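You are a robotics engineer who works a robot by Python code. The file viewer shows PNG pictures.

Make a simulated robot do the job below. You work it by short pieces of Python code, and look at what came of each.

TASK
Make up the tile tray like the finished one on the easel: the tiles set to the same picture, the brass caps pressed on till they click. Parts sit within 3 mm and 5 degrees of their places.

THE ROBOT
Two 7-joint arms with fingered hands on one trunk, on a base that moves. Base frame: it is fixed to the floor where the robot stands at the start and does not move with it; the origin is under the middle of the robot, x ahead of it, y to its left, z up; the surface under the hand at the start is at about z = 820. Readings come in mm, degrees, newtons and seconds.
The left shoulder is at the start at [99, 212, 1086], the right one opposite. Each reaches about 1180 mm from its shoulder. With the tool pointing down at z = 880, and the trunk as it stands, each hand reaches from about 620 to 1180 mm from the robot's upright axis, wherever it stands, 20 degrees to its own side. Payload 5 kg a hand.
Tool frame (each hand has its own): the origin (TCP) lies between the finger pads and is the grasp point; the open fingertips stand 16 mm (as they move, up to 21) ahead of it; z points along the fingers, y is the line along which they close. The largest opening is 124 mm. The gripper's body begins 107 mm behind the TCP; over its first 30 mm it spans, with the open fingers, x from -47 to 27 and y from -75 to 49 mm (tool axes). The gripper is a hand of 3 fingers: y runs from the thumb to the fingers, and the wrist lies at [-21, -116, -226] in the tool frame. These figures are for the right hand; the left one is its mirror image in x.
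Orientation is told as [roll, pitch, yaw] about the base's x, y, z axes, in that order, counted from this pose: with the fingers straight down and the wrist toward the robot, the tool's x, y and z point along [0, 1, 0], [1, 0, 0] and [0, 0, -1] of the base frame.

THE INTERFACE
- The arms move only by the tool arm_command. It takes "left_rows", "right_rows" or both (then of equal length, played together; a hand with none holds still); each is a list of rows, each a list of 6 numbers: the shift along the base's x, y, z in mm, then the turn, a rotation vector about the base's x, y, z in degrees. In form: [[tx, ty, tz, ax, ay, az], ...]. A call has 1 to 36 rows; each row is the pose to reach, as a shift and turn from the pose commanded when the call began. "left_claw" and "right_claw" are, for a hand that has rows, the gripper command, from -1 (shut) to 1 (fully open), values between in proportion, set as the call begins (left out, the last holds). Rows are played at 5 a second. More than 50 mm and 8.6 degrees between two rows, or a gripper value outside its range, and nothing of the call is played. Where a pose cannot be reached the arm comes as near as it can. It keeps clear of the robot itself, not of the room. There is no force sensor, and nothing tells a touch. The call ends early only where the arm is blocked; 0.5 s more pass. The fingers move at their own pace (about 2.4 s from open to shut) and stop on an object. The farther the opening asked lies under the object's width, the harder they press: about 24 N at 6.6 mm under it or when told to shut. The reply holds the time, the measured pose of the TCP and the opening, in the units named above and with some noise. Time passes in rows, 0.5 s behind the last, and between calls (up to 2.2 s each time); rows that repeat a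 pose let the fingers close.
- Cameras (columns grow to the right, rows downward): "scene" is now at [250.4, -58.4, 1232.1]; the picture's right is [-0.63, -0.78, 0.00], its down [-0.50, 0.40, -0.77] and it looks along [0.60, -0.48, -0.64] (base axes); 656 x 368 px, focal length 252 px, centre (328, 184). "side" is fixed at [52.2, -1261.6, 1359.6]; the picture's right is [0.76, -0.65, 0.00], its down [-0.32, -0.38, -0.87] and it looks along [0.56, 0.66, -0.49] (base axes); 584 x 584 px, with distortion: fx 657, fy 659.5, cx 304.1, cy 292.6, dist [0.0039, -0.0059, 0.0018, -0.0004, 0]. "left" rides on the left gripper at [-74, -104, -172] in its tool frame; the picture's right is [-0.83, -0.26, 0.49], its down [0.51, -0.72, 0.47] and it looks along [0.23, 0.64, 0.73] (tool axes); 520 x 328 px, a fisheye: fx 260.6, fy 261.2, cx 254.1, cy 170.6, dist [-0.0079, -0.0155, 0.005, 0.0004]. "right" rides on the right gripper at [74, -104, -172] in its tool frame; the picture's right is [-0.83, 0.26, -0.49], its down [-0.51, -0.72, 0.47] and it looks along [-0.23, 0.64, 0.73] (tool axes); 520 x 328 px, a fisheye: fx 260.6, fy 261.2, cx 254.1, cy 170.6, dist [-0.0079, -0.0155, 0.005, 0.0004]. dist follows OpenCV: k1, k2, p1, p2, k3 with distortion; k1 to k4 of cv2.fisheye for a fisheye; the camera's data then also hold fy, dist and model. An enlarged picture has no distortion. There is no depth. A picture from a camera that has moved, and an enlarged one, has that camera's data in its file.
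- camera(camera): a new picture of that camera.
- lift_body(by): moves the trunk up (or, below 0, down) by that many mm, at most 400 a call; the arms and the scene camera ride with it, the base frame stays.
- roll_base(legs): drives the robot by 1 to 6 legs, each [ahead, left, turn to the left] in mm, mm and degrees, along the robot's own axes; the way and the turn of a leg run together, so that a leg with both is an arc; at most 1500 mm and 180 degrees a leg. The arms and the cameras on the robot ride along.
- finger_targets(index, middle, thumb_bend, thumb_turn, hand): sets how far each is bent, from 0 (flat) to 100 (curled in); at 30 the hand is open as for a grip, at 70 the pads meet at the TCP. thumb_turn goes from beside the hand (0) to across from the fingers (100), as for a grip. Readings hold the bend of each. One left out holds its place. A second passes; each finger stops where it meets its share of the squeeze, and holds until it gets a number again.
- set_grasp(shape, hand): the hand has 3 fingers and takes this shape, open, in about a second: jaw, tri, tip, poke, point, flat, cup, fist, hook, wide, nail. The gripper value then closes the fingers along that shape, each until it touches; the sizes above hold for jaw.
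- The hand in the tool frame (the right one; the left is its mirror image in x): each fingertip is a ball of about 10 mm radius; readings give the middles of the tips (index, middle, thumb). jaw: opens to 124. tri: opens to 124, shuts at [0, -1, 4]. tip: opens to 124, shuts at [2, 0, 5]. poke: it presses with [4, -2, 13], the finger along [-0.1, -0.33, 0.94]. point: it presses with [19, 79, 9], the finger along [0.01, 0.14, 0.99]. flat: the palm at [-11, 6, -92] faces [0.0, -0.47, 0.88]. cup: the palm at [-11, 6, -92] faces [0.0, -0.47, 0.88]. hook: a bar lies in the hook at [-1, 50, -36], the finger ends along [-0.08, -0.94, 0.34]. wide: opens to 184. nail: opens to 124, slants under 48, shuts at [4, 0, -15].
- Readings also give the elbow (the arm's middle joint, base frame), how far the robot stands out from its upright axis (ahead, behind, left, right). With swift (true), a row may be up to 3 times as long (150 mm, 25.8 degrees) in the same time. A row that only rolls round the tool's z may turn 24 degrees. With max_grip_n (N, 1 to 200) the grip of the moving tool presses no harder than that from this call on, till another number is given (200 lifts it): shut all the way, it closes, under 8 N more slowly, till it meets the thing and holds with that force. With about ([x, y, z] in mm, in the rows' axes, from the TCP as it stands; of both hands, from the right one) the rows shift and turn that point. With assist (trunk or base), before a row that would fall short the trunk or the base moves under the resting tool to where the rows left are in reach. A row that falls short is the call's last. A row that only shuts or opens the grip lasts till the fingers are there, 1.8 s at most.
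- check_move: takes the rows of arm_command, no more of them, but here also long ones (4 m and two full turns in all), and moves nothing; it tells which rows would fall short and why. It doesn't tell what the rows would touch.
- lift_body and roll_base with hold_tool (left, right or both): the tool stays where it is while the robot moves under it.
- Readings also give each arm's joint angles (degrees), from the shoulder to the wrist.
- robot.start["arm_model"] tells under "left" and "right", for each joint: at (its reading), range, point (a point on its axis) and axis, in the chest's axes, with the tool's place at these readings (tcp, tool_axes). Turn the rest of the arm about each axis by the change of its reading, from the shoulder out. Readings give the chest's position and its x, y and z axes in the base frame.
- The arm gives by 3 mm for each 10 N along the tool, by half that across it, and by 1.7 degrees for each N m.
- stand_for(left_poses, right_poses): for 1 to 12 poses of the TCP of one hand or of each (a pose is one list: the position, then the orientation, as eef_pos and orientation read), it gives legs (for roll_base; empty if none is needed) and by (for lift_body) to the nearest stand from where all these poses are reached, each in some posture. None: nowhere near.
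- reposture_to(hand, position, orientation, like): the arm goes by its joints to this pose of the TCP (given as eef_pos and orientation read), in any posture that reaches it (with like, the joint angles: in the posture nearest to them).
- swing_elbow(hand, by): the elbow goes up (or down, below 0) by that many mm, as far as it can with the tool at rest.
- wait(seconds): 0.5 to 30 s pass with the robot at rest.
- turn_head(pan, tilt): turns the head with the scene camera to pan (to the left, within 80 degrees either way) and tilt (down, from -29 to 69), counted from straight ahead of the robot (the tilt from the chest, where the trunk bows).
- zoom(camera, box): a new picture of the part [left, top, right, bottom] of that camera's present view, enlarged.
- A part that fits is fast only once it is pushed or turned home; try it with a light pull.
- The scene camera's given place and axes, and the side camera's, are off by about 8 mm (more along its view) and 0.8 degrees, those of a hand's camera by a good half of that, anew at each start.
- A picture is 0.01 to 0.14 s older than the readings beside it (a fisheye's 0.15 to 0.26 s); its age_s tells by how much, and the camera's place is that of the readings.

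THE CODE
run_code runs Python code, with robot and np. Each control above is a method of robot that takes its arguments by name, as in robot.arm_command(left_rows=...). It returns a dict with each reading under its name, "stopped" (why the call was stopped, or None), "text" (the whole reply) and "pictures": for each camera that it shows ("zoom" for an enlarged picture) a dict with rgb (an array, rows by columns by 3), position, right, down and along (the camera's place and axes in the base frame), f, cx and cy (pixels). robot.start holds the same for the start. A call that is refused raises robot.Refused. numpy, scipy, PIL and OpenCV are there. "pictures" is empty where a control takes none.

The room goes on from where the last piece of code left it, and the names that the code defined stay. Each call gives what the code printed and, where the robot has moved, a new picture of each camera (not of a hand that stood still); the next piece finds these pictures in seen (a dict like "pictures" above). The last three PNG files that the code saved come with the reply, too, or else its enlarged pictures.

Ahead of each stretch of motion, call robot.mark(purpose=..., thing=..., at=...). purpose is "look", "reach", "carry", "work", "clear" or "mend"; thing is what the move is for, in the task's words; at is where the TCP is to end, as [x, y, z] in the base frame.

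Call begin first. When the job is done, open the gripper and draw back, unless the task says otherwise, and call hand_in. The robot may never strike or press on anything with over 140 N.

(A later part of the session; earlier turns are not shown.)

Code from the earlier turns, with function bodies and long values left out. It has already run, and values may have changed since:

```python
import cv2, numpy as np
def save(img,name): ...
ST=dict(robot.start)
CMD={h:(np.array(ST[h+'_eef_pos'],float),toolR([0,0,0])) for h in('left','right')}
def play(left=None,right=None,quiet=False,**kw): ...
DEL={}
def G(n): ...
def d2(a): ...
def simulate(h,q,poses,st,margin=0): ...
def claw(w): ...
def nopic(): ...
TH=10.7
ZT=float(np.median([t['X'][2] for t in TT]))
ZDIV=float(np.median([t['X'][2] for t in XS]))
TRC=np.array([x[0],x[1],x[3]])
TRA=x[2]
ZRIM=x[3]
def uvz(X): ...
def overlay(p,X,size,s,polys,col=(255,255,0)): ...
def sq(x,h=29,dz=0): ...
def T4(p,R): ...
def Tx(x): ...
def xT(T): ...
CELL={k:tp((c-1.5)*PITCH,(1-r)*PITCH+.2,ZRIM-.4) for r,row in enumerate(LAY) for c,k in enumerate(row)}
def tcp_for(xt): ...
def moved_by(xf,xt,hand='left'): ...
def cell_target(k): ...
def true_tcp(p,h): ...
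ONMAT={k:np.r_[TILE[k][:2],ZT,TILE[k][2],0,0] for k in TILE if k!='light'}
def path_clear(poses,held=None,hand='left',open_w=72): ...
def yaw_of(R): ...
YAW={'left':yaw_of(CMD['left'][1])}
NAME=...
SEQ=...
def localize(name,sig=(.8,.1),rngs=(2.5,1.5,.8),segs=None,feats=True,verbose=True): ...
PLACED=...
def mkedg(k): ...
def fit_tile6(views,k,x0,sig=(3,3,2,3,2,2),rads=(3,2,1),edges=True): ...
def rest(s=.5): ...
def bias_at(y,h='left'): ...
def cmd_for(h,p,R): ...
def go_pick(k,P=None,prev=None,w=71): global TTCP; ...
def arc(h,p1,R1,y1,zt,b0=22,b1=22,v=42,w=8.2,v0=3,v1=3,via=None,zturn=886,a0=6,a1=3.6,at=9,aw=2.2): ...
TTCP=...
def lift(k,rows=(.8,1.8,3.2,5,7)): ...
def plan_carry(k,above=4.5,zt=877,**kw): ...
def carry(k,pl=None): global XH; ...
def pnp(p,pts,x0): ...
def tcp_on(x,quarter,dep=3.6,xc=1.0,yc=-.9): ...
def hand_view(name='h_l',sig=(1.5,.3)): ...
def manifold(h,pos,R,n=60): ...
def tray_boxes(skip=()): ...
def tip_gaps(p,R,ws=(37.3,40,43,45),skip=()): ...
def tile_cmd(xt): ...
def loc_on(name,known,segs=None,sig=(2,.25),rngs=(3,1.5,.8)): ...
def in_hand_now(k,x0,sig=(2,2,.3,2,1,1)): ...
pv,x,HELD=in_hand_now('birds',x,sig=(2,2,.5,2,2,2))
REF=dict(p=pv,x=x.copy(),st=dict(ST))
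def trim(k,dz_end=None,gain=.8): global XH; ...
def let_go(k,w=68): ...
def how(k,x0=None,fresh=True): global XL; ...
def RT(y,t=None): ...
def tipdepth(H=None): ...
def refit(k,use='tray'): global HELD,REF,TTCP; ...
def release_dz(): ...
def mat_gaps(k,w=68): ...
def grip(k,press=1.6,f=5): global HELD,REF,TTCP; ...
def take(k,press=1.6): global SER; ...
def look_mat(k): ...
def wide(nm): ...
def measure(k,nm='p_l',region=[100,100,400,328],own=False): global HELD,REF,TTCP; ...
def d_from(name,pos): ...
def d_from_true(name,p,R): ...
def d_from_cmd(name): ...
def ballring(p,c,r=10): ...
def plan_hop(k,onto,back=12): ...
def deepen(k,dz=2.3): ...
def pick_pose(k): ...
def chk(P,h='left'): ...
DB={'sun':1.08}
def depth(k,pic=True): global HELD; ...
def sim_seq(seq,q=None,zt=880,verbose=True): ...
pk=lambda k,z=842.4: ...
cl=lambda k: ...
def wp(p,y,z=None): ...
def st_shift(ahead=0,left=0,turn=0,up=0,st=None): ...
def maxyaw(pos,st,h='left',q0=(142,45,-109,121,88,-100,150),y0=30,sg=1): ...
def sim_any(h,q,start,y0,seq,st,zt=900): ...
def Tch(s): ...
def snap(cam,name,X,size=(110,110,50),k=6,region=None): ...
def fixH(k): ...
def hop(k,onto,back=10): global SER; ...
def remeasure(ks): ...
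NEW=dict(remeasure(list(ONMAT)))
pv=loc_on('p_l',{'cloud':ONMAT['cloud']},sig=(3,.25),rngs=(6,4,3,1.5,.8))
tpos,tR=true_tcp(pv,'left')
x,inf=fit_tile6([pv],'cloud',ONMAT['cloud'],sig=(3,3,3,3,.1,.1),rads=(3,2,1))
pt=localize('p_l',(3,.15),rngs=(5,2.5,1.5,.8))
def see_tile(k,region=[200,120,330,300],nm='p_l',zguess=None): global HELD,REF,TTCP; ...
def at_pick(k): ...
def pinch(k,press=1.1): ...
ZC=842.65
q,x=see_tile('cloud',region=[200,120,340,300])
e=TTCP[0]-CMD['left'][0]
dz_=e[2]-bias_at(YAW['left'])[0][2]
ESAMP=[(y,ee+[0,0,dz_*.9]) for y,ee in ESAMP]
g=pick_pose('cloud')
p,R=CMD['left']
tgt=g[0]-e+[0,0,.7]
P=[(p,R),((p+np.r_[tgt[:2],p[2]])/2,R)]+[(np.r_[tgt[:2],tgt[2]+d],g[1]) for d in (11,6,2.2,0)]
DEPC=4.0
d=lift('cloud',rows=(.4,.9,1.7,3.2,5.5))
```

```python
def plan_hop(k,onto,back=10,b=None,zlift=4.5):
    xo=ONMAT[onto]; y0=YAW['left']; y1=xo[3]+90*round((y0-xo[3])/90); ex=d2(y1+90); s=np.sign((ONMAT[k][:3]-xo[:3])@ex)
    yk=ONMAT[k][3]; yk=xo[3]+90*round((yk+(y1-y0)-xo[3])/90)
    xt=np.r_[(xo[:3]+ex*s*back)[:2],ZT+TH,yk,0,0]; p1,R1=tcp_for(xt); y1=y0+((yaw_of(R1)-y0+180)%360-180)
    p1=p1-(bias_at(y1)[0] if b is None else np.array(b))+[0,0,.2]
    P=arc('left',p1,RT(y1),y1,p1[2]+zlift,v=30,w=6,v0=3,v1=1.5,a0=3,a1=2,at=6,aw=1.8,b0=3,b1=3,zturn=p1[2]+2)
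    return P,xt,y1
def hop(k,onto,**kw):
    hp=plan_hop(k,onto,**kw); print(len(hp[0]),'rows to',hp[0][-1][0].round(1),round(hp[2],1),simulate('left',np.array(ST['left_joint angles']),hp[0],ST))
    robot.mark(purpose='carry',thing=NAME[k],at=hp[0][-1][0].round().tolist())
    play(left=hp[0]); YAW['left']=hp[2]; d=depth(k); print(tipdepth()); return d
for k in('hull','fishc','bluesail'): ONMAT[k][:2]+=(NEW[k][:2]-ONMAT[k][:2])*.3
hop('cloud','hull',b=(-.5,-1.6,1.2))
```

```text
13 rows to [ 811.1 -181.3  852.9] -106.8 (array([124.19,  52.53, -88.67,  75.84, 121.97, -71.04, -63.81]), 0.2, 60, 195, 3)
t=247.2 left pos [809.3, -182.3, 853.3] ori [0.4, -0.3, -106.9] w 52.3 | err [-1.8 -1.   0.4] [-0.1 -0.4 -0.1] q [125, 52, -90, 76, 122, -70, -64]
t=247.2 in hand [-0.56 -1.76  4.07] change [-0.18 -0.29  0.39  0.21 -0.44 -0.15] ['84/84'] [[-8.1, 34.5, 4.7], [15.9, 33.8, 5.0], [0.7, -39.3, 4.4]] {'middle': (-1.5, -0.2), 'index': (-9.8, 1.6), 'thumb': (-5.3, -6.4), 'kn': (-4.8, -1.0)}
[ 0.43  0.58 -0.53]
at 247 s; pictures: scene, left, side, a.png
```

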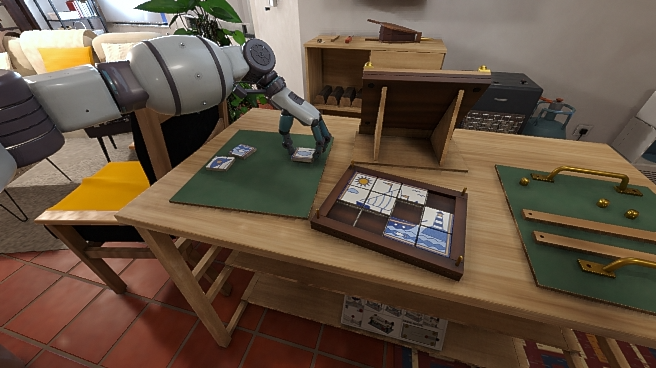

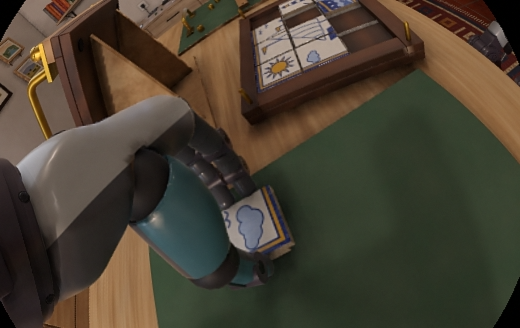

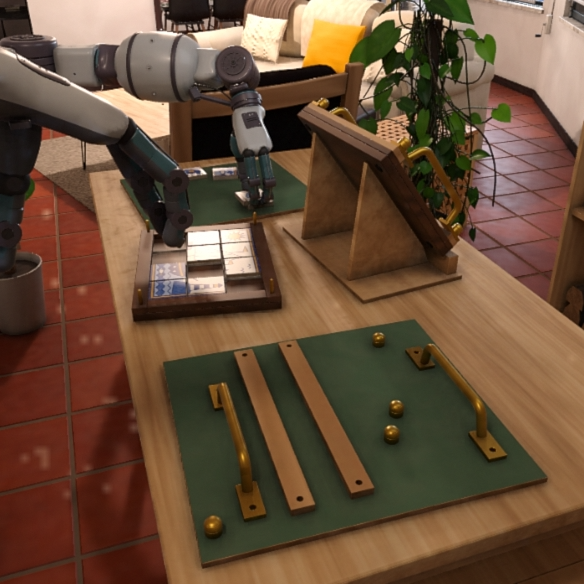

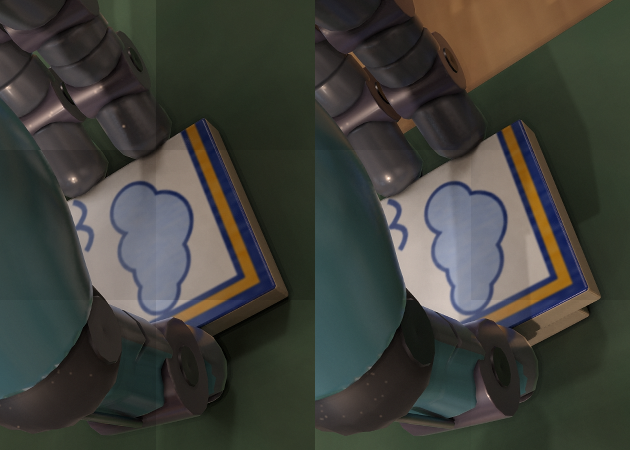

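```python
d=deepen('cloud',1.6)
for via in ([660,-260],[630,-280],[600,-300]):
    pl=plan_carry('cloud',via=via,zt=877,above=5.5)
```

```text
t=249.9 in hand [-0.63 -1.34  0.31] change [-0.37 -0.65  4.15  0.76  1.85 -0.59] ['85/85'] [[-9.1, 36.1, 4.7], [16.3, 35.6, 5.1], [-0.5, -38.9, 3.0]] {'middle': (-4.9, -9.3), 'index': (-8.5, -7.8), 'thumb': (-0.7, -13.0), 'kn': (-5.9, -7.5)}
tip depth [4.26 3.43 3.44]
cloud 32 rows, to yaw 58.0 pins 12.1 sim (array([ 135.3 ,    6.91, -103.66,   83.18,   87.59, -114.49,  155.3 ]), 0.2, 54, 201, 15)
cloud 32 rows, to yaw 58.0 pins 15.3 sim (array([ 135.3 ,    6.91, -103.66,   83.18,   87.6 , -114.48,  155.3 ]), 0.2, 53, 201, 15)
cloud 32 rows, to yaw 58.0 pins 15.5 sim (array([ 135.31,    6.91, -103.67,   83.18,   87.61, -114.47,  155.3 ]), 0.2, 53, 201, 15)
at 250 s; pictures: scene, side, a.png
```

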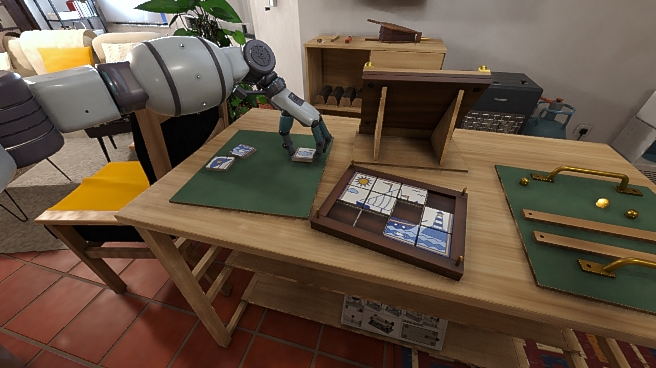

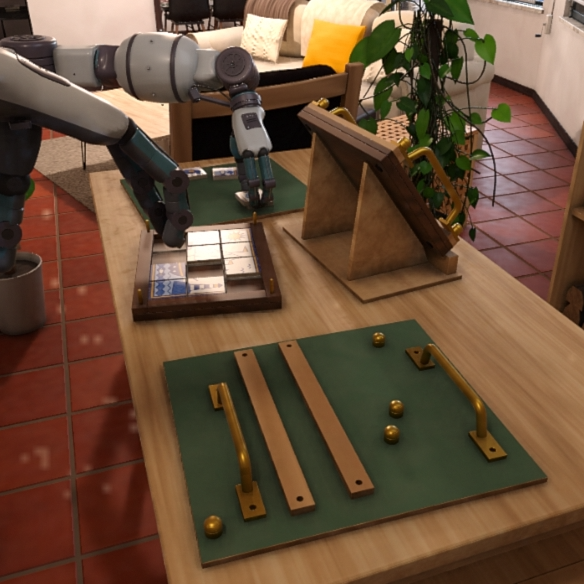

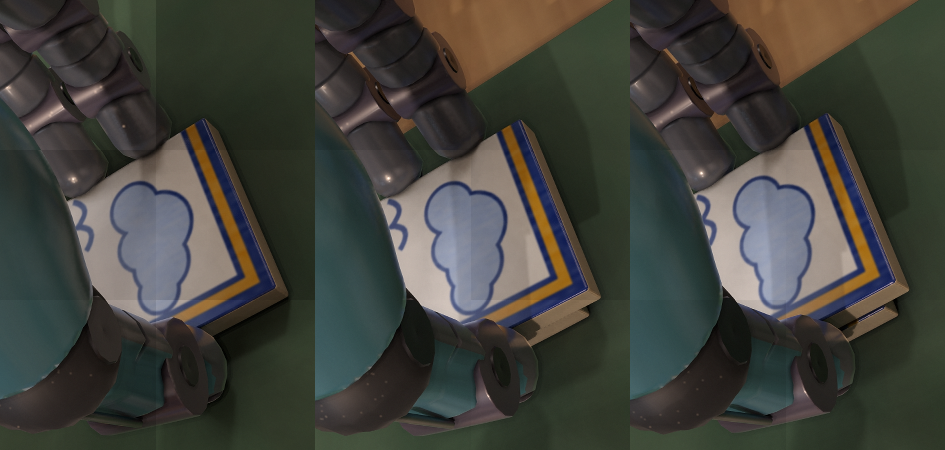

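```python
pl=plan_carry('cloud',via=[645,-270],zt=876,above=7.5)
carry('cloud',pl); print(tipdepth(),release_dz())
```

```text
cloud 31 rows, to yaw 58.0 pins 14.1 sim (array([ 135.39,    6.94, -103.53,   83.19,   87.63, -114.63,  155.25]), 0.3, 53, 201, 15)
t=256.2 left pos [576.9, -479.6, 865.3] ori [2.0, -0.7, 58.0] w 52.7 | err [-2.8 -1.8  2.3] [-0.1  0.3 -0. ] q [142, 4, -113, 83, 96, -107, 155]
t=256.7 in hand [-0.15 -1.79  1.6 ] change [ 0.22 -0.37  2.86  0.69  2.04 -0.44] ['82/82'] [[-8.0, 34.7, 4.8], [16.1, 34.7, 5.1], [1.2, -38.8, 4.5]] {'middle': None, 'index': None, 'thumb': None, 'kn': None}
  h_l d [-0.51  1.17 -1.4   0.09  0.11  0.16] rim [41 77  4  0  0 10 17  0] div 0 of 0 feats 0
expected [ 2.1  -0.54 18.  ] -0.29 [0.18 0.12]
  hand camera off u,v,z [ 1.84 -0.69 17.62] yaw -0.31 tilt [0.2 0.1] ['81/81'] [[0, 5, 0, 0]]
  head+side off u,v,z [-1.53 -1.89 17.66] yaw -1.15 tilt [-2.86 -5.87] ['8/19', '9/10'] [[3, 0, 3, 5], [4, 5, 2, 12]]
cloud off u,v,z [ 1.92 -0.65 17.77] yaw -0.31 tilt [ 0.22 -0.31] ['81/81', '1/1', '1/1'] [[0, 2, 0, 0], [0, 14, 0, 7], [9, 0, 3, 0]]
true-cmd [-2.55 -3.64  2.89]
[3.1  2.19 2.06] 13.8
at 257 s; pictures: scene, left, side, a.png
```

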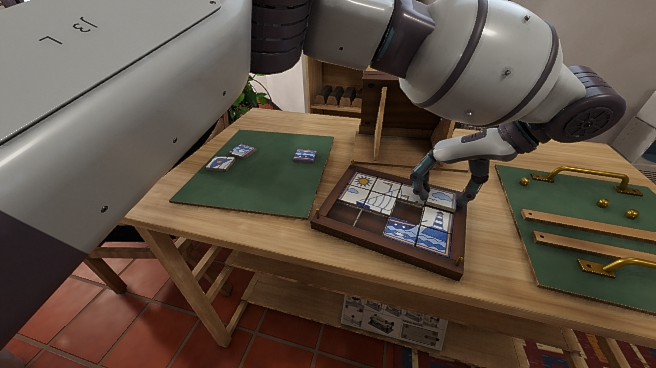

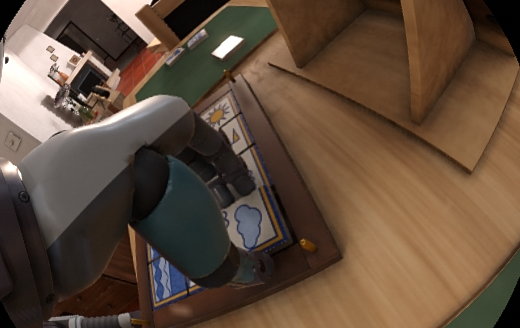

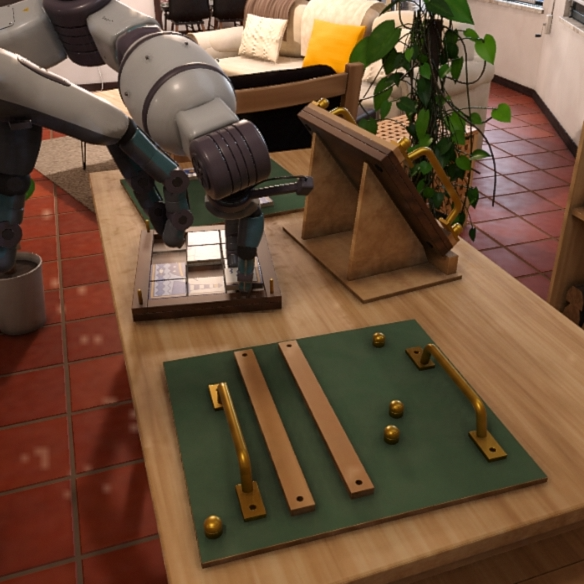

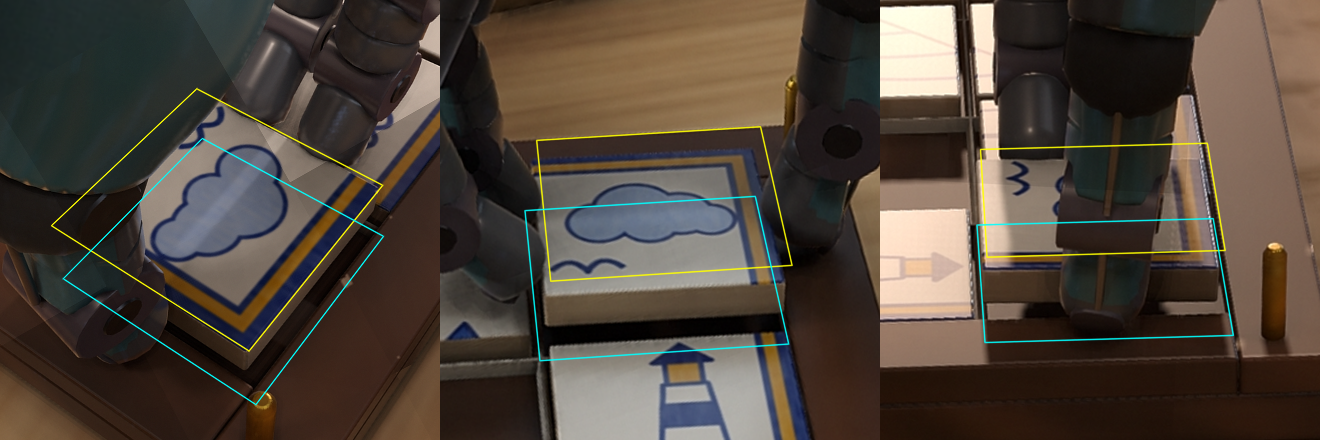

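```python
def look2(k,dz,fresh=True,show=True,x0=None,tilt=None):
    """held tile over its cell, from the head and side cameras"""
    c=np.r_[TRC[:2],855]; V=[]
    for cam,nm in(('scene','h_sc'),('side','h_sd')):
        if fresh: snap(cam,nm,c,(370,370,40))
        V.append(localize(nm,sig=(.5,.03) if cam=='scene' else (.05,.005),verbose=False))
    xe=xT(T4(*CMD['left'])@HELD); best_=None
    for dd in ([dz] if np.isscalar(dz) else dz):
        xs=np.r_[CELL[k]+[0,0,dd],xe[3:]] if x0 is None else x0
        x,inf=fit_tile6(V,k,xs,(3,3,3,1,.7,.7),(5,3,2,1)); n=sum(int(s.split('/')[0]) for s in inf['nf'])+np.sum(inf['ne'])
        if best_ is None or n>best_[0]: best_=(n,x,inf)
    n,x,inf=best_; print(k,'off u,v,z',(uvz(x[:3])-uvz(CELL[k])).round(2),'yaw',round((x[3]-TRA+180)%360-180,2),'tilt',x[4:].round(2),inf['nf'],inf['ne'],'| from the hand: yaw',round((xe[3]-TRA+180)%360-180,2),'tilt',xe[4:].round(2))
    T=Tx(x)@np.linalg.inv(HELD); print('true-cmd',(T[:3,3]-CMD['left'][0]).round(2))
    if show:
        xc=np.r_[CELL[k][:2],ZDIV,TRA,0,0]; save(np.hstack([overlay(p,x[:3]-[0,0,6],110,5,[sq(x),(sq(xc,30.6),(0,255,255))]) for p in V]),'a.png')
    return x,T[:3,3]-CMD['left'][0]
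XH,e=look2('cloud',[12,14,16],fresh=False)
```

```text
cloud off u,v,z [-0.02 -1.67 13.41] yaw -0.08 tilt [-0.98  0.65] ['106/106', '33/33'] [[1, 0, 2, 10], [6, 0, 0, 11]] | from the hand: yaw -0.08 tilt [0.19 0.15]
true-cmd [-2.42 -1.27 -1.68]
at 257 s; pictures: a.png
```

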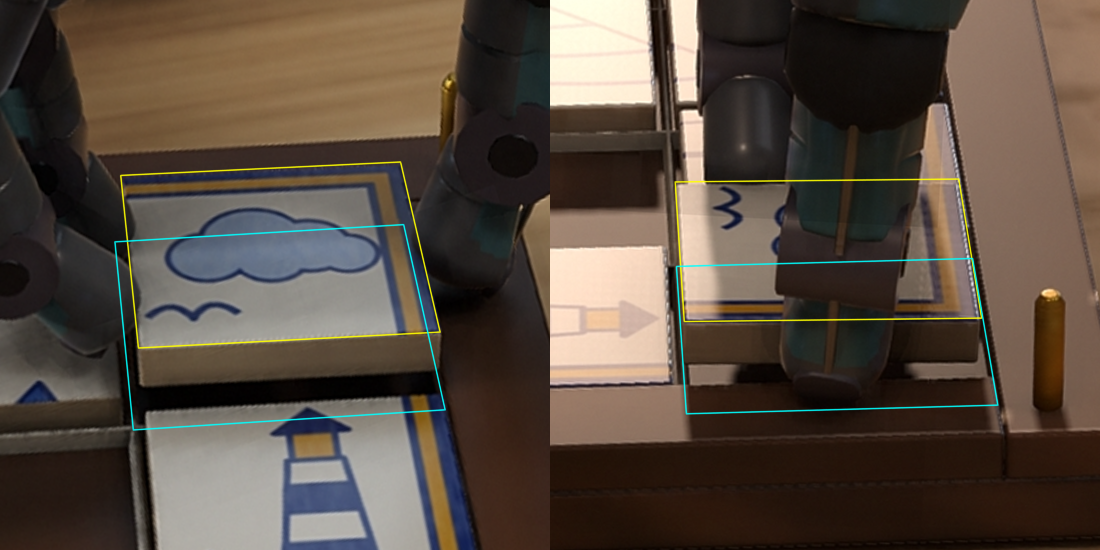

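```python
ESAMP.append((YAW['left'],e))
def nudge(k,dz,gain=.85,du=0,dv=0,lev=.6):
    global XH
    x=XH; t=cell_target(k)+d2(TRA-90)*du+d2(TRA)*dv+[0,0,dz]
    xt=np.r_[x[:3]+(t-x[:3])*[gain,gain,1],x[3]+((TRA-x[3]+180)%360-180)*gain,x[4:]+(np.array([-.2,-.2])-x[4:])*lev]; tg=moved_by(x,xt)
    robot.mark(purpose='carry',thing=NAME[k],at=(tg[0]).round().tolist())
    d=x[2]-xt[2]; fr=(.97,.8,.5,.2,0) if d>6 else (.9,.5,.15,0) if d>2.5 else (.3,0)
    play(left=[(tg[0]+[0,0,max(d,0)*f],tg[1]) for f in fr]); rest(); XH,e=look2(k,dz,x0=xt); return e
nudge('cloud',13.9,gain=.95)
```

```text
t=257.3 left pos [579.5, -479.5, 864.3] ori [1.7, -0.2, 57.9] w 52.7 | err [-1.6 -0.5  0.9] [ 0.   0.4 -0.2] q [142, 5, -112, 83, 96, -107, 155]
cloud off u,v,z [-0.45  0.05 13.14] yaw 0.02 tilt [-0.89  0.14] ['106/106', '35/36'] [[2, 0, 3, 5], [7, 0, 0, 0]] | from the hand: yaw -0.0 tilt [ 0.66 -0.36]
true-cmd [-2.17 -0.59 -2.44]
at 258 s; pictures: scene, side, a.png
```

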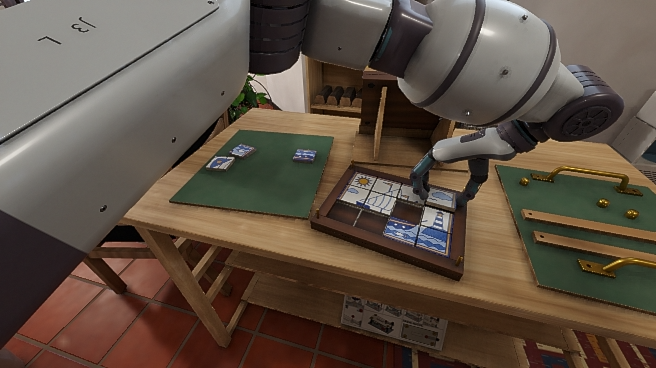

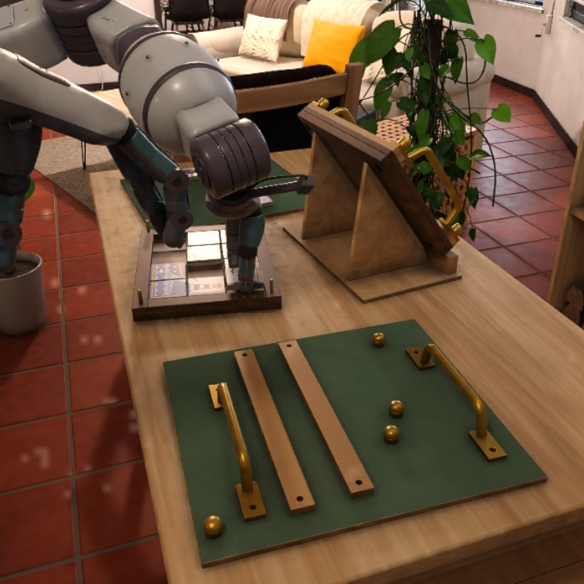

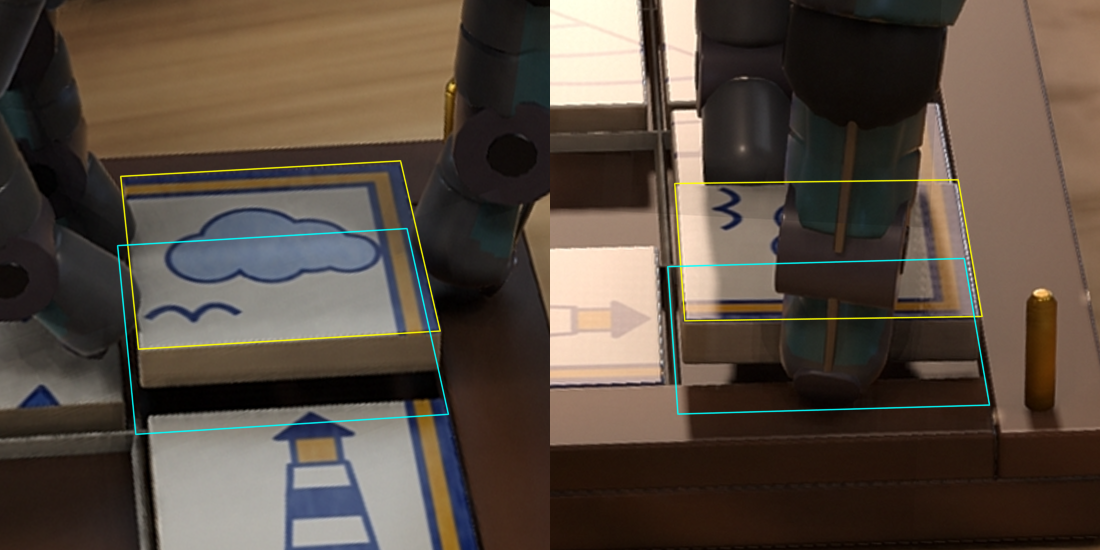

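```python
nudge('cloud',13.4,gain=.9,du=.2,lev=0)
```

```text
t=258.3 left pos [579.9, -480.3, 864.8] ori [1.7, -0.2, 57.9] w 52.7 | err [-1.  -0.5  1.1] [ 0.   0.4 -0.2] q [142, 5, -112, 83, 96, -107, 155]
cloud off u,v,z [ 0.43  0.49 13.96] yaw 0.05 tilt [-0.9   0.14] ['105/105', '35/36'] [[2, 1, 3, 4], [5, 0, 0, 3]] | from the hand: yaw -0.02 tilt [ 0.66 -0.36]
true-cmd [-2.   -0.72 -1.87]
at 259 s; pictures: scene, side, a.png
```

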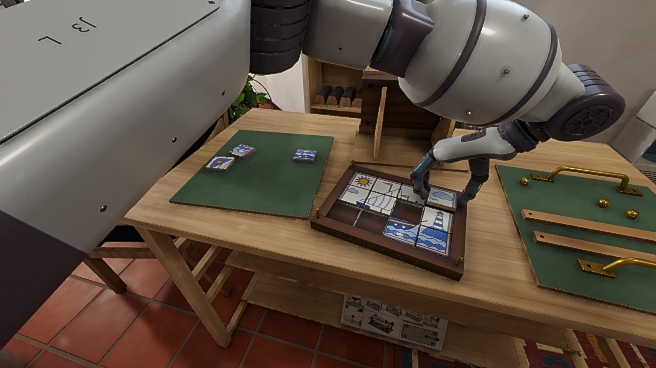

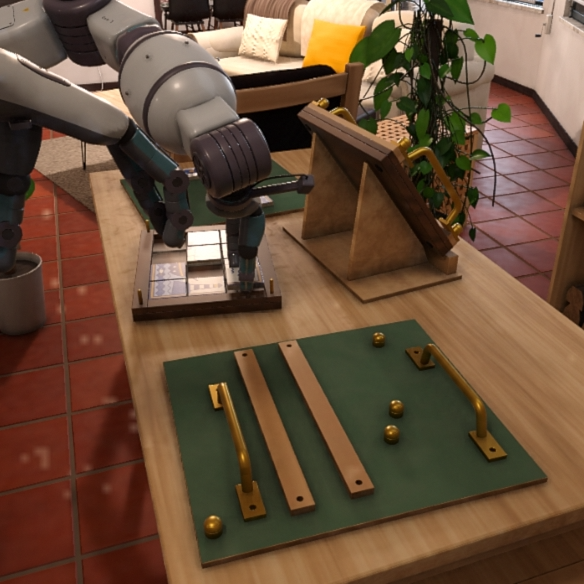

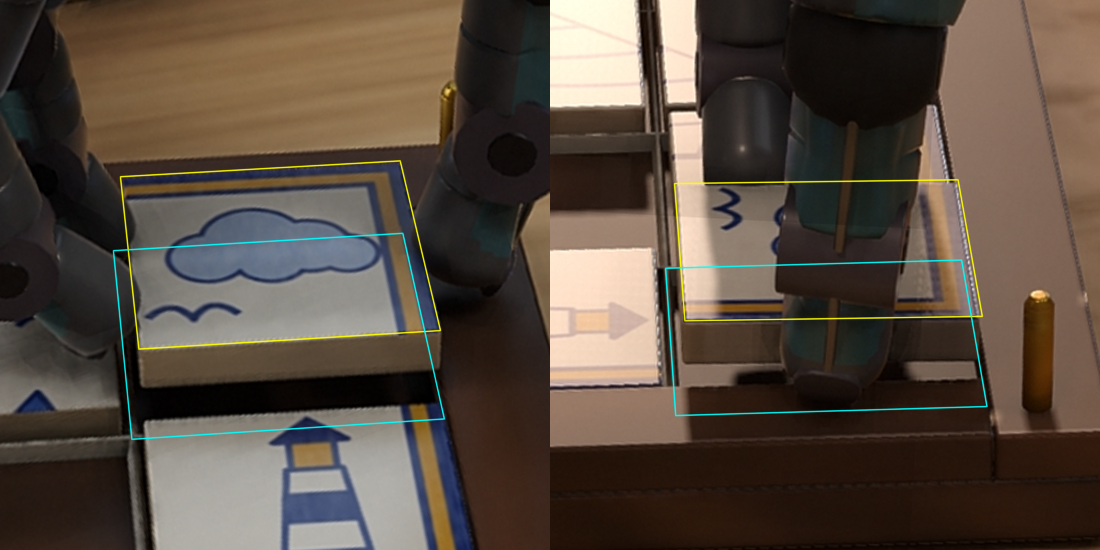

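```python
def how2(k):
    c=np.r_[TRC[:2],850]; snap('scene','h_sc',c,(350,350,30)); snap('side','h_sd',c,(350,350,30))
    V=[localize('h_sc',(.5,.03),verbose=False),localize('h_sd',(.05,.005),verbose=False)]
    x,inf=fit_tile6(V,k,np.r_[CELL[k]+[0,0,.5],TRA,0,0],(2,2,3,3,4,4),(4,3,2,1)); e=uvz(x[:3])-uvz(CELL[k])
    print(k,'lies off u,v,z',e.round(2),'yaw',round((x[3]-TRA+180)%360-180,2),'tilt',x[4:].round(2),inf['nf'],inf['ne'])
    save(np.hstack([overlay(p,CELL[k],110,5,[sq(x)]) for p in V]),'a.png')
    good=sum(int(s.split('/')[0]) for s in inf['nf'])>30 and abs(e[2])<1.1 and np.abs(x[4:]).max()<1.5
    global XL; XL=x
    if good: PLACED[k]=x
    return good
def let_go(k,w=68):
    robot.mark(purpose='clear',thing=NAME[k],at=(CMD['left'][0]).round().tolist())
    play(left=[CMD['left']],left_claw=claw(w),quiet=True); return how2(k)
print(let_go('cloud'))
```

```text
cloud lies off u,v,z [0.27 0.35 0.36] yaw 0.65 tilt [0.21 0.21] ['107/107', '39/40'] [[0, 0, 2, 13], [9, 0, 2, 10]]
True
at 260 s; pictures: scene, left, side, a.png
```

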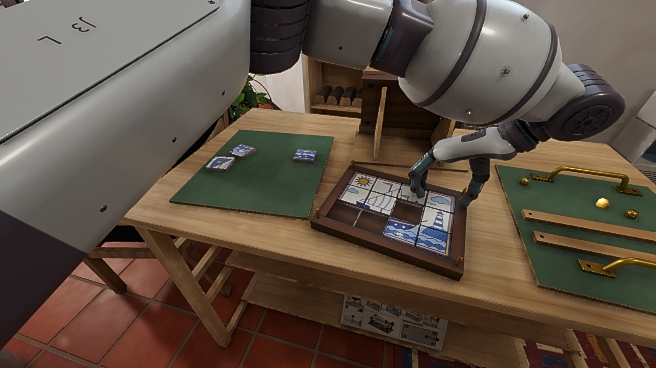

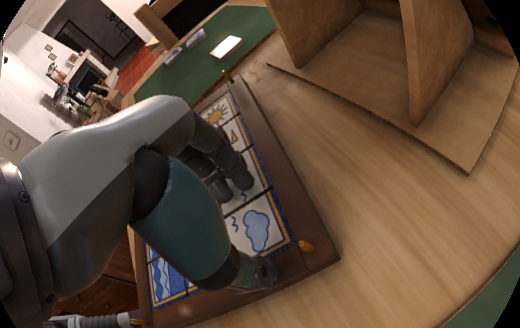

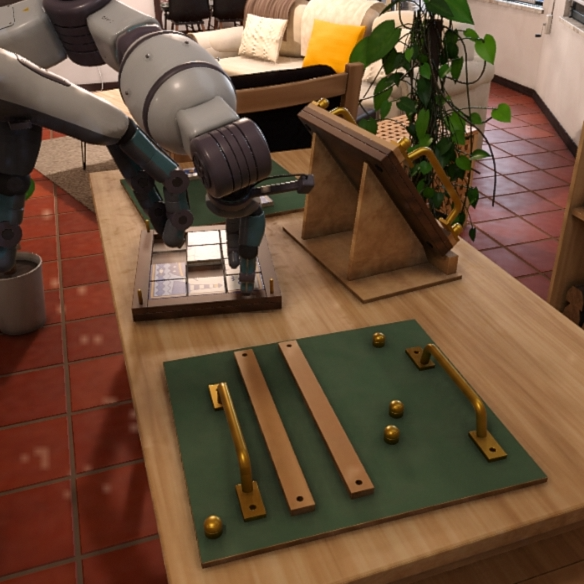

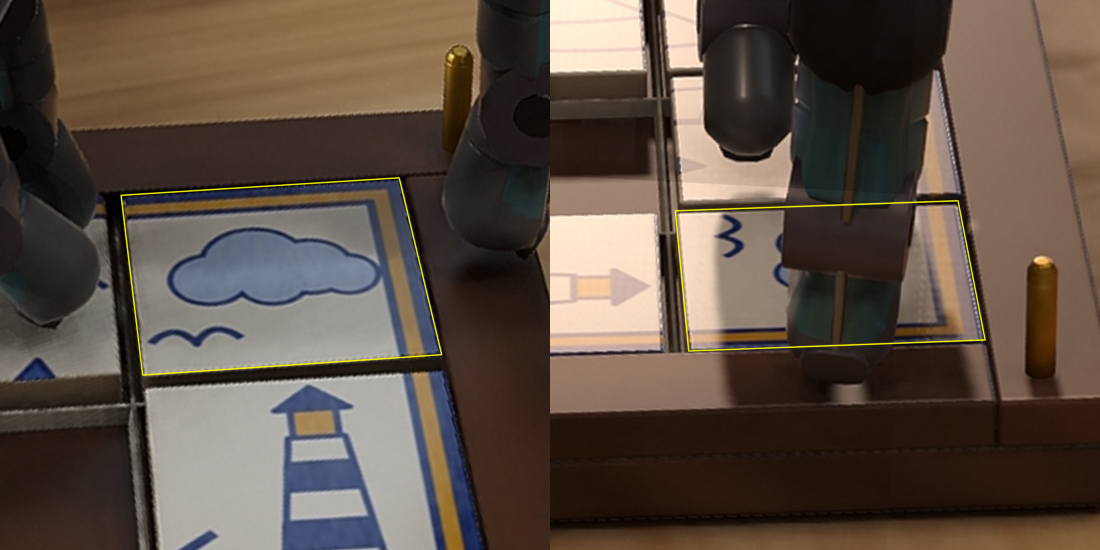

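```python
def plan_pick(k,b,zt=898,up=2.5,**kw):
    y=ONMAT[k][3]; y+=90*round((SEQ[k][0]-y)/90)
    p=np.r_[ONMAT[k][:2],ZC+up]+d2(y)*.2-d2(y+90)*.7-np.array(b)
    P=arc('left',p,RT(y),y,zt,**kw)
    print(k,len(P),'rows, pins',path_clear(P),'sim',simulate('left',np.array(ST['left_joint angles']),P,ST)); return P
def pinch(k,press=1.0):
    p,R=CMD['left']; y=YAW['left']; dz=float(np.clip(HELD[2,3]-DEPC,-1,7)); c=p[2]-dz
    q=p+d2(y+90)*np.clip(HELD[0,3]-.7,-4,4)+d2(y)*np.clip(HELD[1,3]+.2,-3,3)
    robot.mark(purpose='reach',thing=NAME[k],at=pick_pose(k)[0].round().tolist())
    if dz>1.6:
        play(left=[(np.r_[q[:2],c+max(.6,dz*.45)],R),(np.r_[q[:2],c+.5],R)],quiet=True); rest(); see_tile(k)
        p,R=CMD['left']; c=p[2]-float(np.clip(HELD[2,3]-DEPC,-1,3)); q=p
    play(left=[(np.r_[q[:2],c+d],R) for d in(.2,-.5*press,-press,-press,-press,-.5*press)],left_claw=claw(44),max_grip_n=5)
    see_tile(k); nopic()
DEPC=4.1
P=plan_pick('bluesail',(-1.5,-1,0),via=[650,-240])
if chk(P): go_pick('bluesail',P,w=68)
```

```text
bluesail 25 rows, pins 23.7 sim (array([ 151.88,   58.  , -128.73,   97.24,   75.66,  -99.51,  135.97]), 0.3, 68, 211, 4)
every row is in reach
t=265.3 left pos [805.8, 52.1, 847.3] ori [0.0, -0.3, 75.8] w 66.2 | err [-2.2 -2.1  2.1] [-0.  0. -0.] q [150, 59, -125, 98, 75, -102, 136]
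bluesail in hand [0.41 0.74 6.23] yaw off 0.18 ['68/68'] true-cmd [-2.03 -1.88 -0.38] span 88.6 [[-9.3, 43.3, 5.1], [15.8, 43.8, 4.5], [0.6, -45.0, 3.4]]
at 266 s; pictures: scene, left, side, a.png
```

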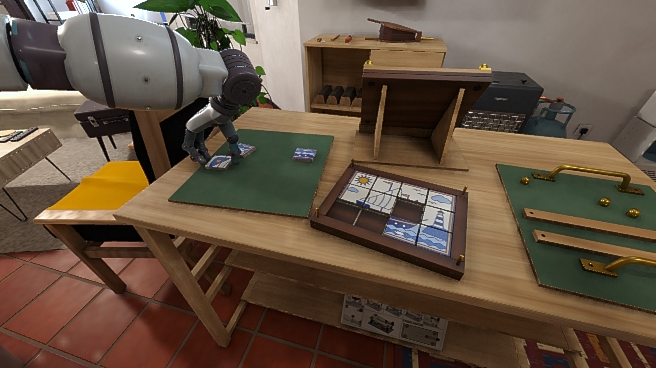

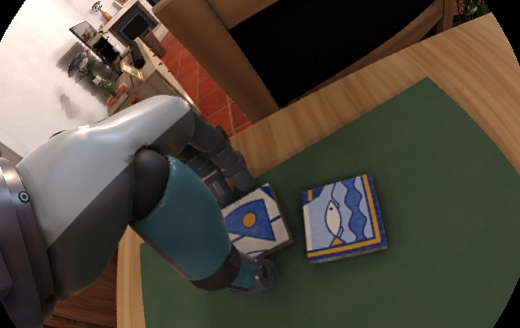

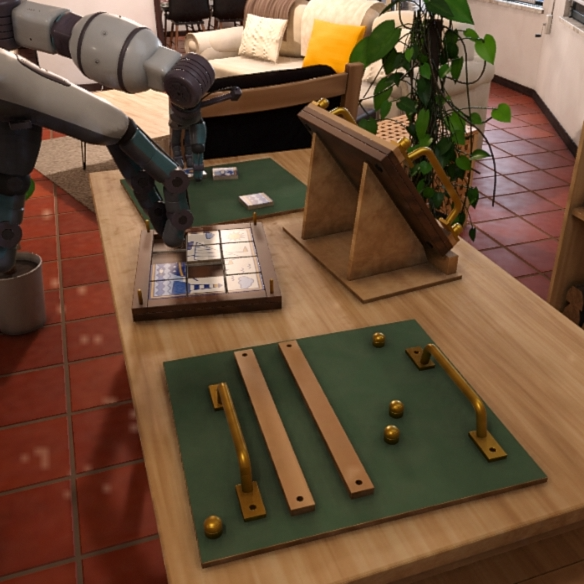

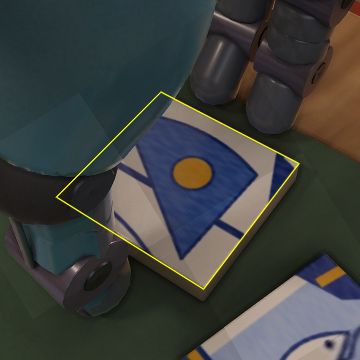

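```python
def pinch(k,press=1.0):
    p,R=CMD['left']; y=YAW['left']; dz=float(np.clip(HELD[2,3]-DEPC,-1,7)); c=p[2]-dz
    q=p+d2(y+90)*np.clip(HELD[0,3]-.7,-4,4)+d2(y)*np.clip(HELD[1,3]+.2,-3,3)
    robot.mark(purpose='reach',thing=NAME[k],at=pick_pose(k)[0].round().tolist())
    if dz>2.8:
        play(left=[(np.r_[q[:2],c+max(.6,dz*.45)],R),(np.r_[q[:2],c+.5],R)],quiet=True); rest(); see_tile(k)
        p,R=CMD['left']; c=p[2]-float(np.clip(HELD[2,3]-DEPC,-1,3)); q=p
    play(left=[(np.r_[q[:2],c+d],R) for d in(.1,-.6*press,-press,-press,-press,-.5*press)],left_claw=claw(44),max_grip_n=5)
    see_tile(k); nopic()
EB_=TTCP[0]-CMD['left'][0]
pinch('bluesail'); SER=[]
if HELD[2,3]<4.75: d=lift('bluesail',rows=(.4,.9,1.7,3.2,5.5)); print(d,tipdepth())
```

```text
t=267.1 left pos [806.5, 53.9, 844.3] ori [0.1, -0.1, 75.8] w 52.5 | err [-2.  -1.2  1.8] [-0.2  0.2 -0. ] q [150, 59, -125, 98, 74, -101, 135]
bluesail in hand [ 0.6  -0.96  3.57] yaw off 0.08 ['67/67'] true-cmd [-1.93 -1.1  -0.4 ] span 74.5 [[-8.8, 36.1, 4.9], [15.7, 35.7, 5.9], [-0.1, -38.6, 4.2]]
t=268.4 in hand [ 0.42 -1.23  4.5 ] change [ 0.11 -0.3  -0.93  0.59 -0.07 -0.29] ['65/66'] [[-8.8, 36.1, 4.9], [15.7, 35.7, 5.9], [-0.1, -38.6, 4.2]] {'middle': (2.2, 4.5), 'index': (2.8, 3.4), 'thumb': (3.4, -5.2), 'kn': (1.7, 4.1)}
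4.496022746845256 [ 0.32  0.26 -1.21]
at 268 s; pictures: scene, left, side, n.png, a.png
```

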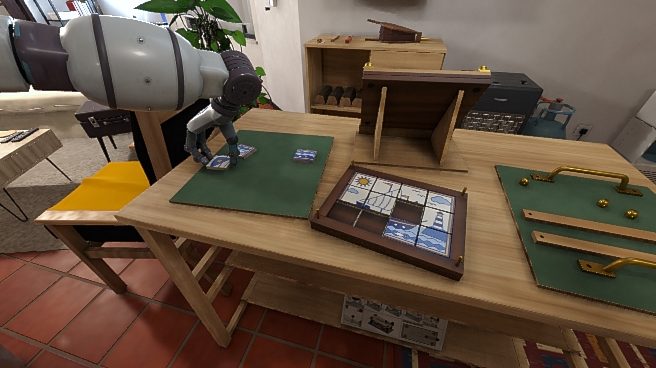

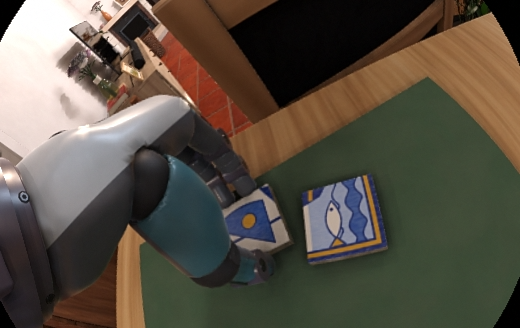

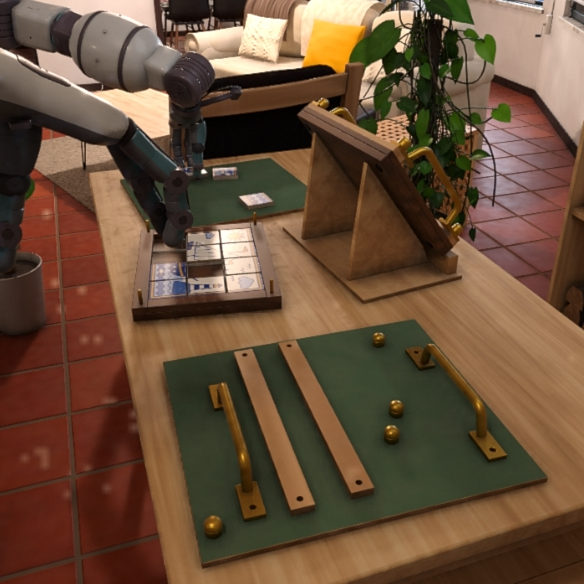

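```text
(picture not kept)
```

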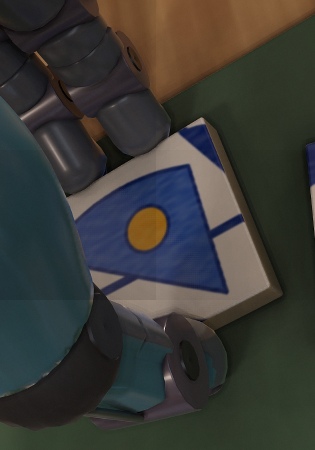

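```python
hop('bluesail','fishc',b=(-1.9,-1.5,-.4))
```

```text
11 rows to [861.5  10.9 854.3] 58.0 (array([ 148.89,   54.93, -124.82,   92.59,   69.52,  -91.93,  119.52]), 0.3, 192, 214, 5)
t=270.9 left pos [860.0, 9.9, 856.1] ori [0.1, -0.1, 58.1] w 52.4 | err [-1.5 -1.   1.8] [-0.2  0.2  0.1] q [146, 56, -120, 93, 68, -94, 119]
t=270.9 in hand [ 0.75 -1.36  4.1 ] change [-0.25 -0.35 -0.53 -0.2  -0.14  0.29] ['67/67'] [[-9.2, 34.9, 5.3], [15.7, 35.7, 5.9], [-0.1, -38.6, 4.2]] {'middle': (6.1, 3.0), 'index': (4.9, 2.2), 'thumb': (-1.2, -0.9), 'kn': (3.0, 3.4)}
[ 0.36  0.27 -0.44]
at 271 s; pictures: scene, left, side, a.png
```

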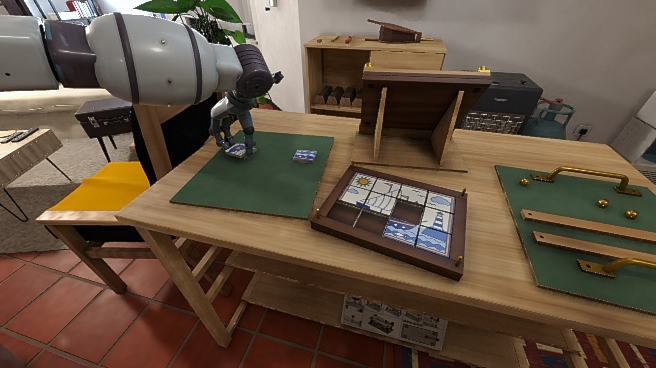

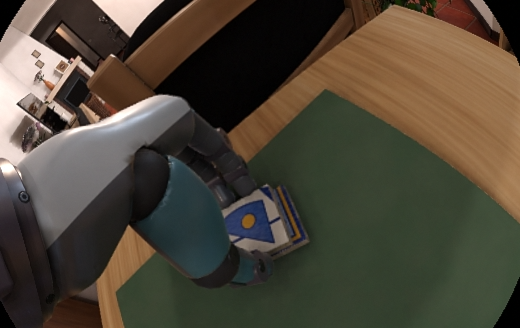

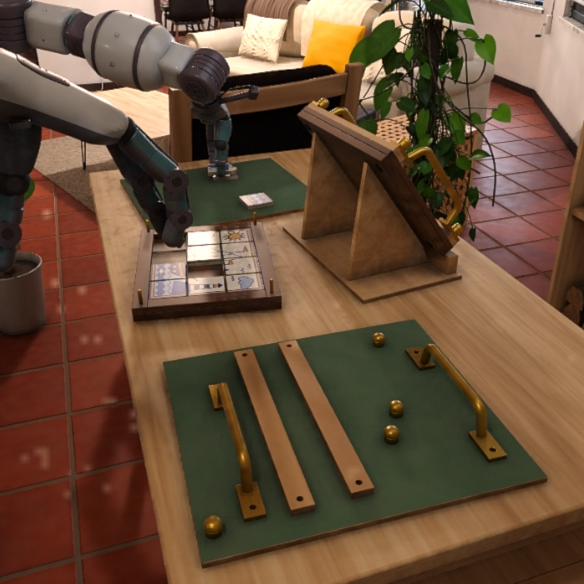

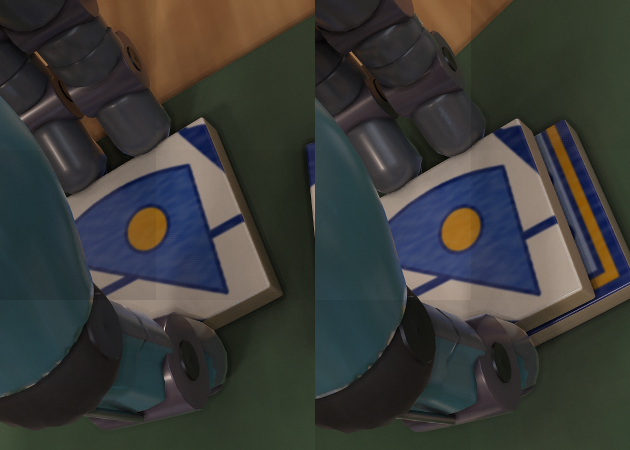

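```python
d=deepen('bluesail',2.1)
def plan_carry(k,above=4.5,zt=877,b=None,**kw):
    xt=np.r_[cell_target(k)[:2],ZRIM+TH+above,TRA,0,0]; p,R=tcp_for(xt); y=yaw_of(R); y+=360*round((TRA+SEQ[k][1]-y)/360); c=cmd_for('left',p,R) if b is None else (p-np.array(b),R)
    kw=dict(dict(v=34,w=7.5,v0=3,v1=2,zturn=864,a0=4,a1=2.5,at=6,aw=1.8,b0=16,b1=12),**kw)
    P=arc('left',c[0],c[1],y,zt,**kw); P+=[P[-1]]
    print(k,len(P),'rows, to yaw',round(y,1),'pins',path_clear(P,held=k),'sim',simulate('left',np.array(ST['left_joint angles']),P,ST))
    return P,xt,y
def carry(k,pl):
    global XH
    P,xt,y=pl; assert path_clear(P,held=k)>6
    assert chk(P[:-1])
    robot.mark(purpose='carry',thing=NAME[k],at=(P[-1][0]).round().tolist())
    play(left=P[:-1]); YAW['left']=y; rest()
    if depth(k)>20: print('LOST'); return
    ONMAT.pop(k,None); dz=xt[2]-CELL[k][2]; XH,e=look2(k,[dz-4,dz-2,dz,dz+2]); ESAMP.append((y,e)); print('tips',tipdepth(),'release at',release_dz())
for via in (None,[650,-240]): pl=plan_carry('bluesail',via=via,zt=877,above=7,b=(-.3,-1.8,.5))
```

```text
t=273.3 in hand [ 0.25 -0.82  2.58] change [0.38 0.05 0.99 0.22 0.37 0.49] ['67/67'] [[-9.2, 35.6, 5.8], [15.4, 37.1, 4.5], [0.4, -38.4, 2.5]] {'middle': (4.0, -6.6), 'index': (3.7, -4.8), 'thumb': (1.2, -3.2), 'kn': (1.3, -2.7)}
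tip depth [1.67 1.79 1.21]
bluesail 34 rows, to yaw -121.0 pins 26.6 sim (array([ 134.74,   39.33, -102.35,  101.31,  121.96,  -52.78,  -45.18]), 0.1, 76, 217, 10)
bluesail 34 rows, to yaw -121.0 pins 38.3 sim (array([ 135.08,   39.27, -102.8 ,  101.31,  122.28,  -52.55,  -45.37]), 0.2, 88, 217, 10)
at 273 s; pictures: scene, side, a.png
```

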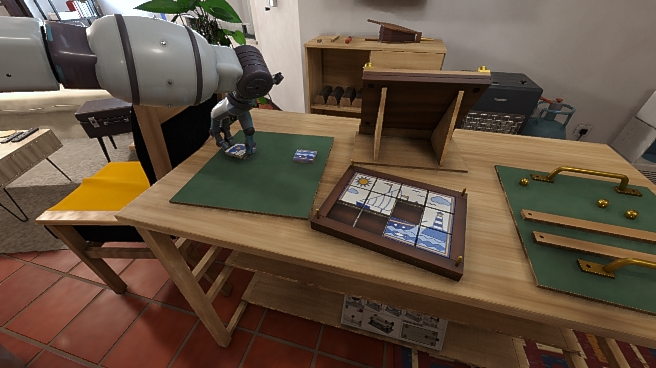

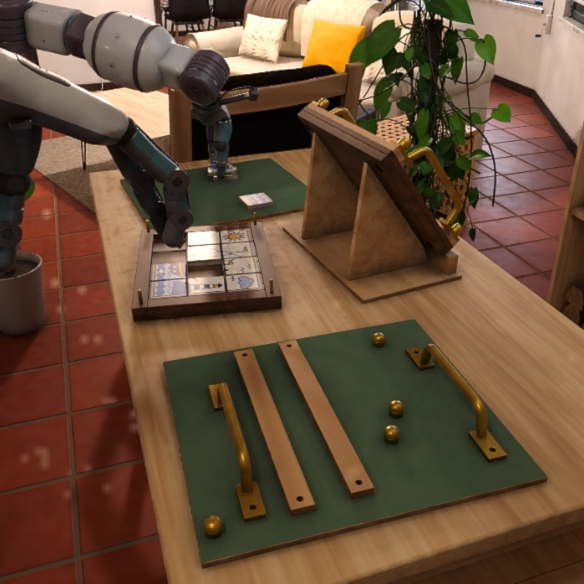

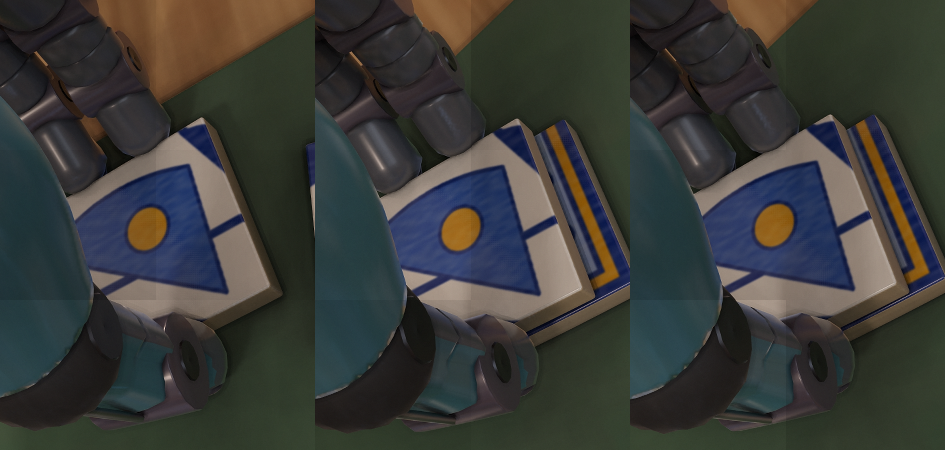

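```python
carry('bluesail',pl)
```

```text
every row is in reach
t=280.3 left pos [554.4, -397.7, 867.5] ori [-0.3, -0.9, -121.1] w 53.4 | err [-1.7 -1.4  1.1] [-0.  -0.1 -0.1] q [133, 39, -100, 101, 120, -54, -44]
t=280.8 in hand [ 0.26 -0.82  3.73] change [ 0.37  0.05 -0.16  0.2   0.15 -0.12] ['65/66'] [[-9.2, 35.6, 5.8], [15.5, 36.5, 5.9], [0.0, -37.8, 4.2]] {'middle': (5.9, -1.6), 'index': (9.4, 0.3), 'thumb': (2.0, -4.6), 'kn': None}
bluesail off u,v,z [ 0.92  0.47 15.17] yaw -0.2 tilt [-1.03 -1.13] ['86/87', '8/9'] [[7, 9, 0, 2], [6, 13, 6, 1]] | from the hand: yaw -0.02 tilt [-0.22 -0.61]
true-cmd [-0.3  -2.82 -1.28]
tips [ 0.95  0.98 -0.33] release at 11.680000000000001
at 281 s; pictures: scene, left, side, a.png
```

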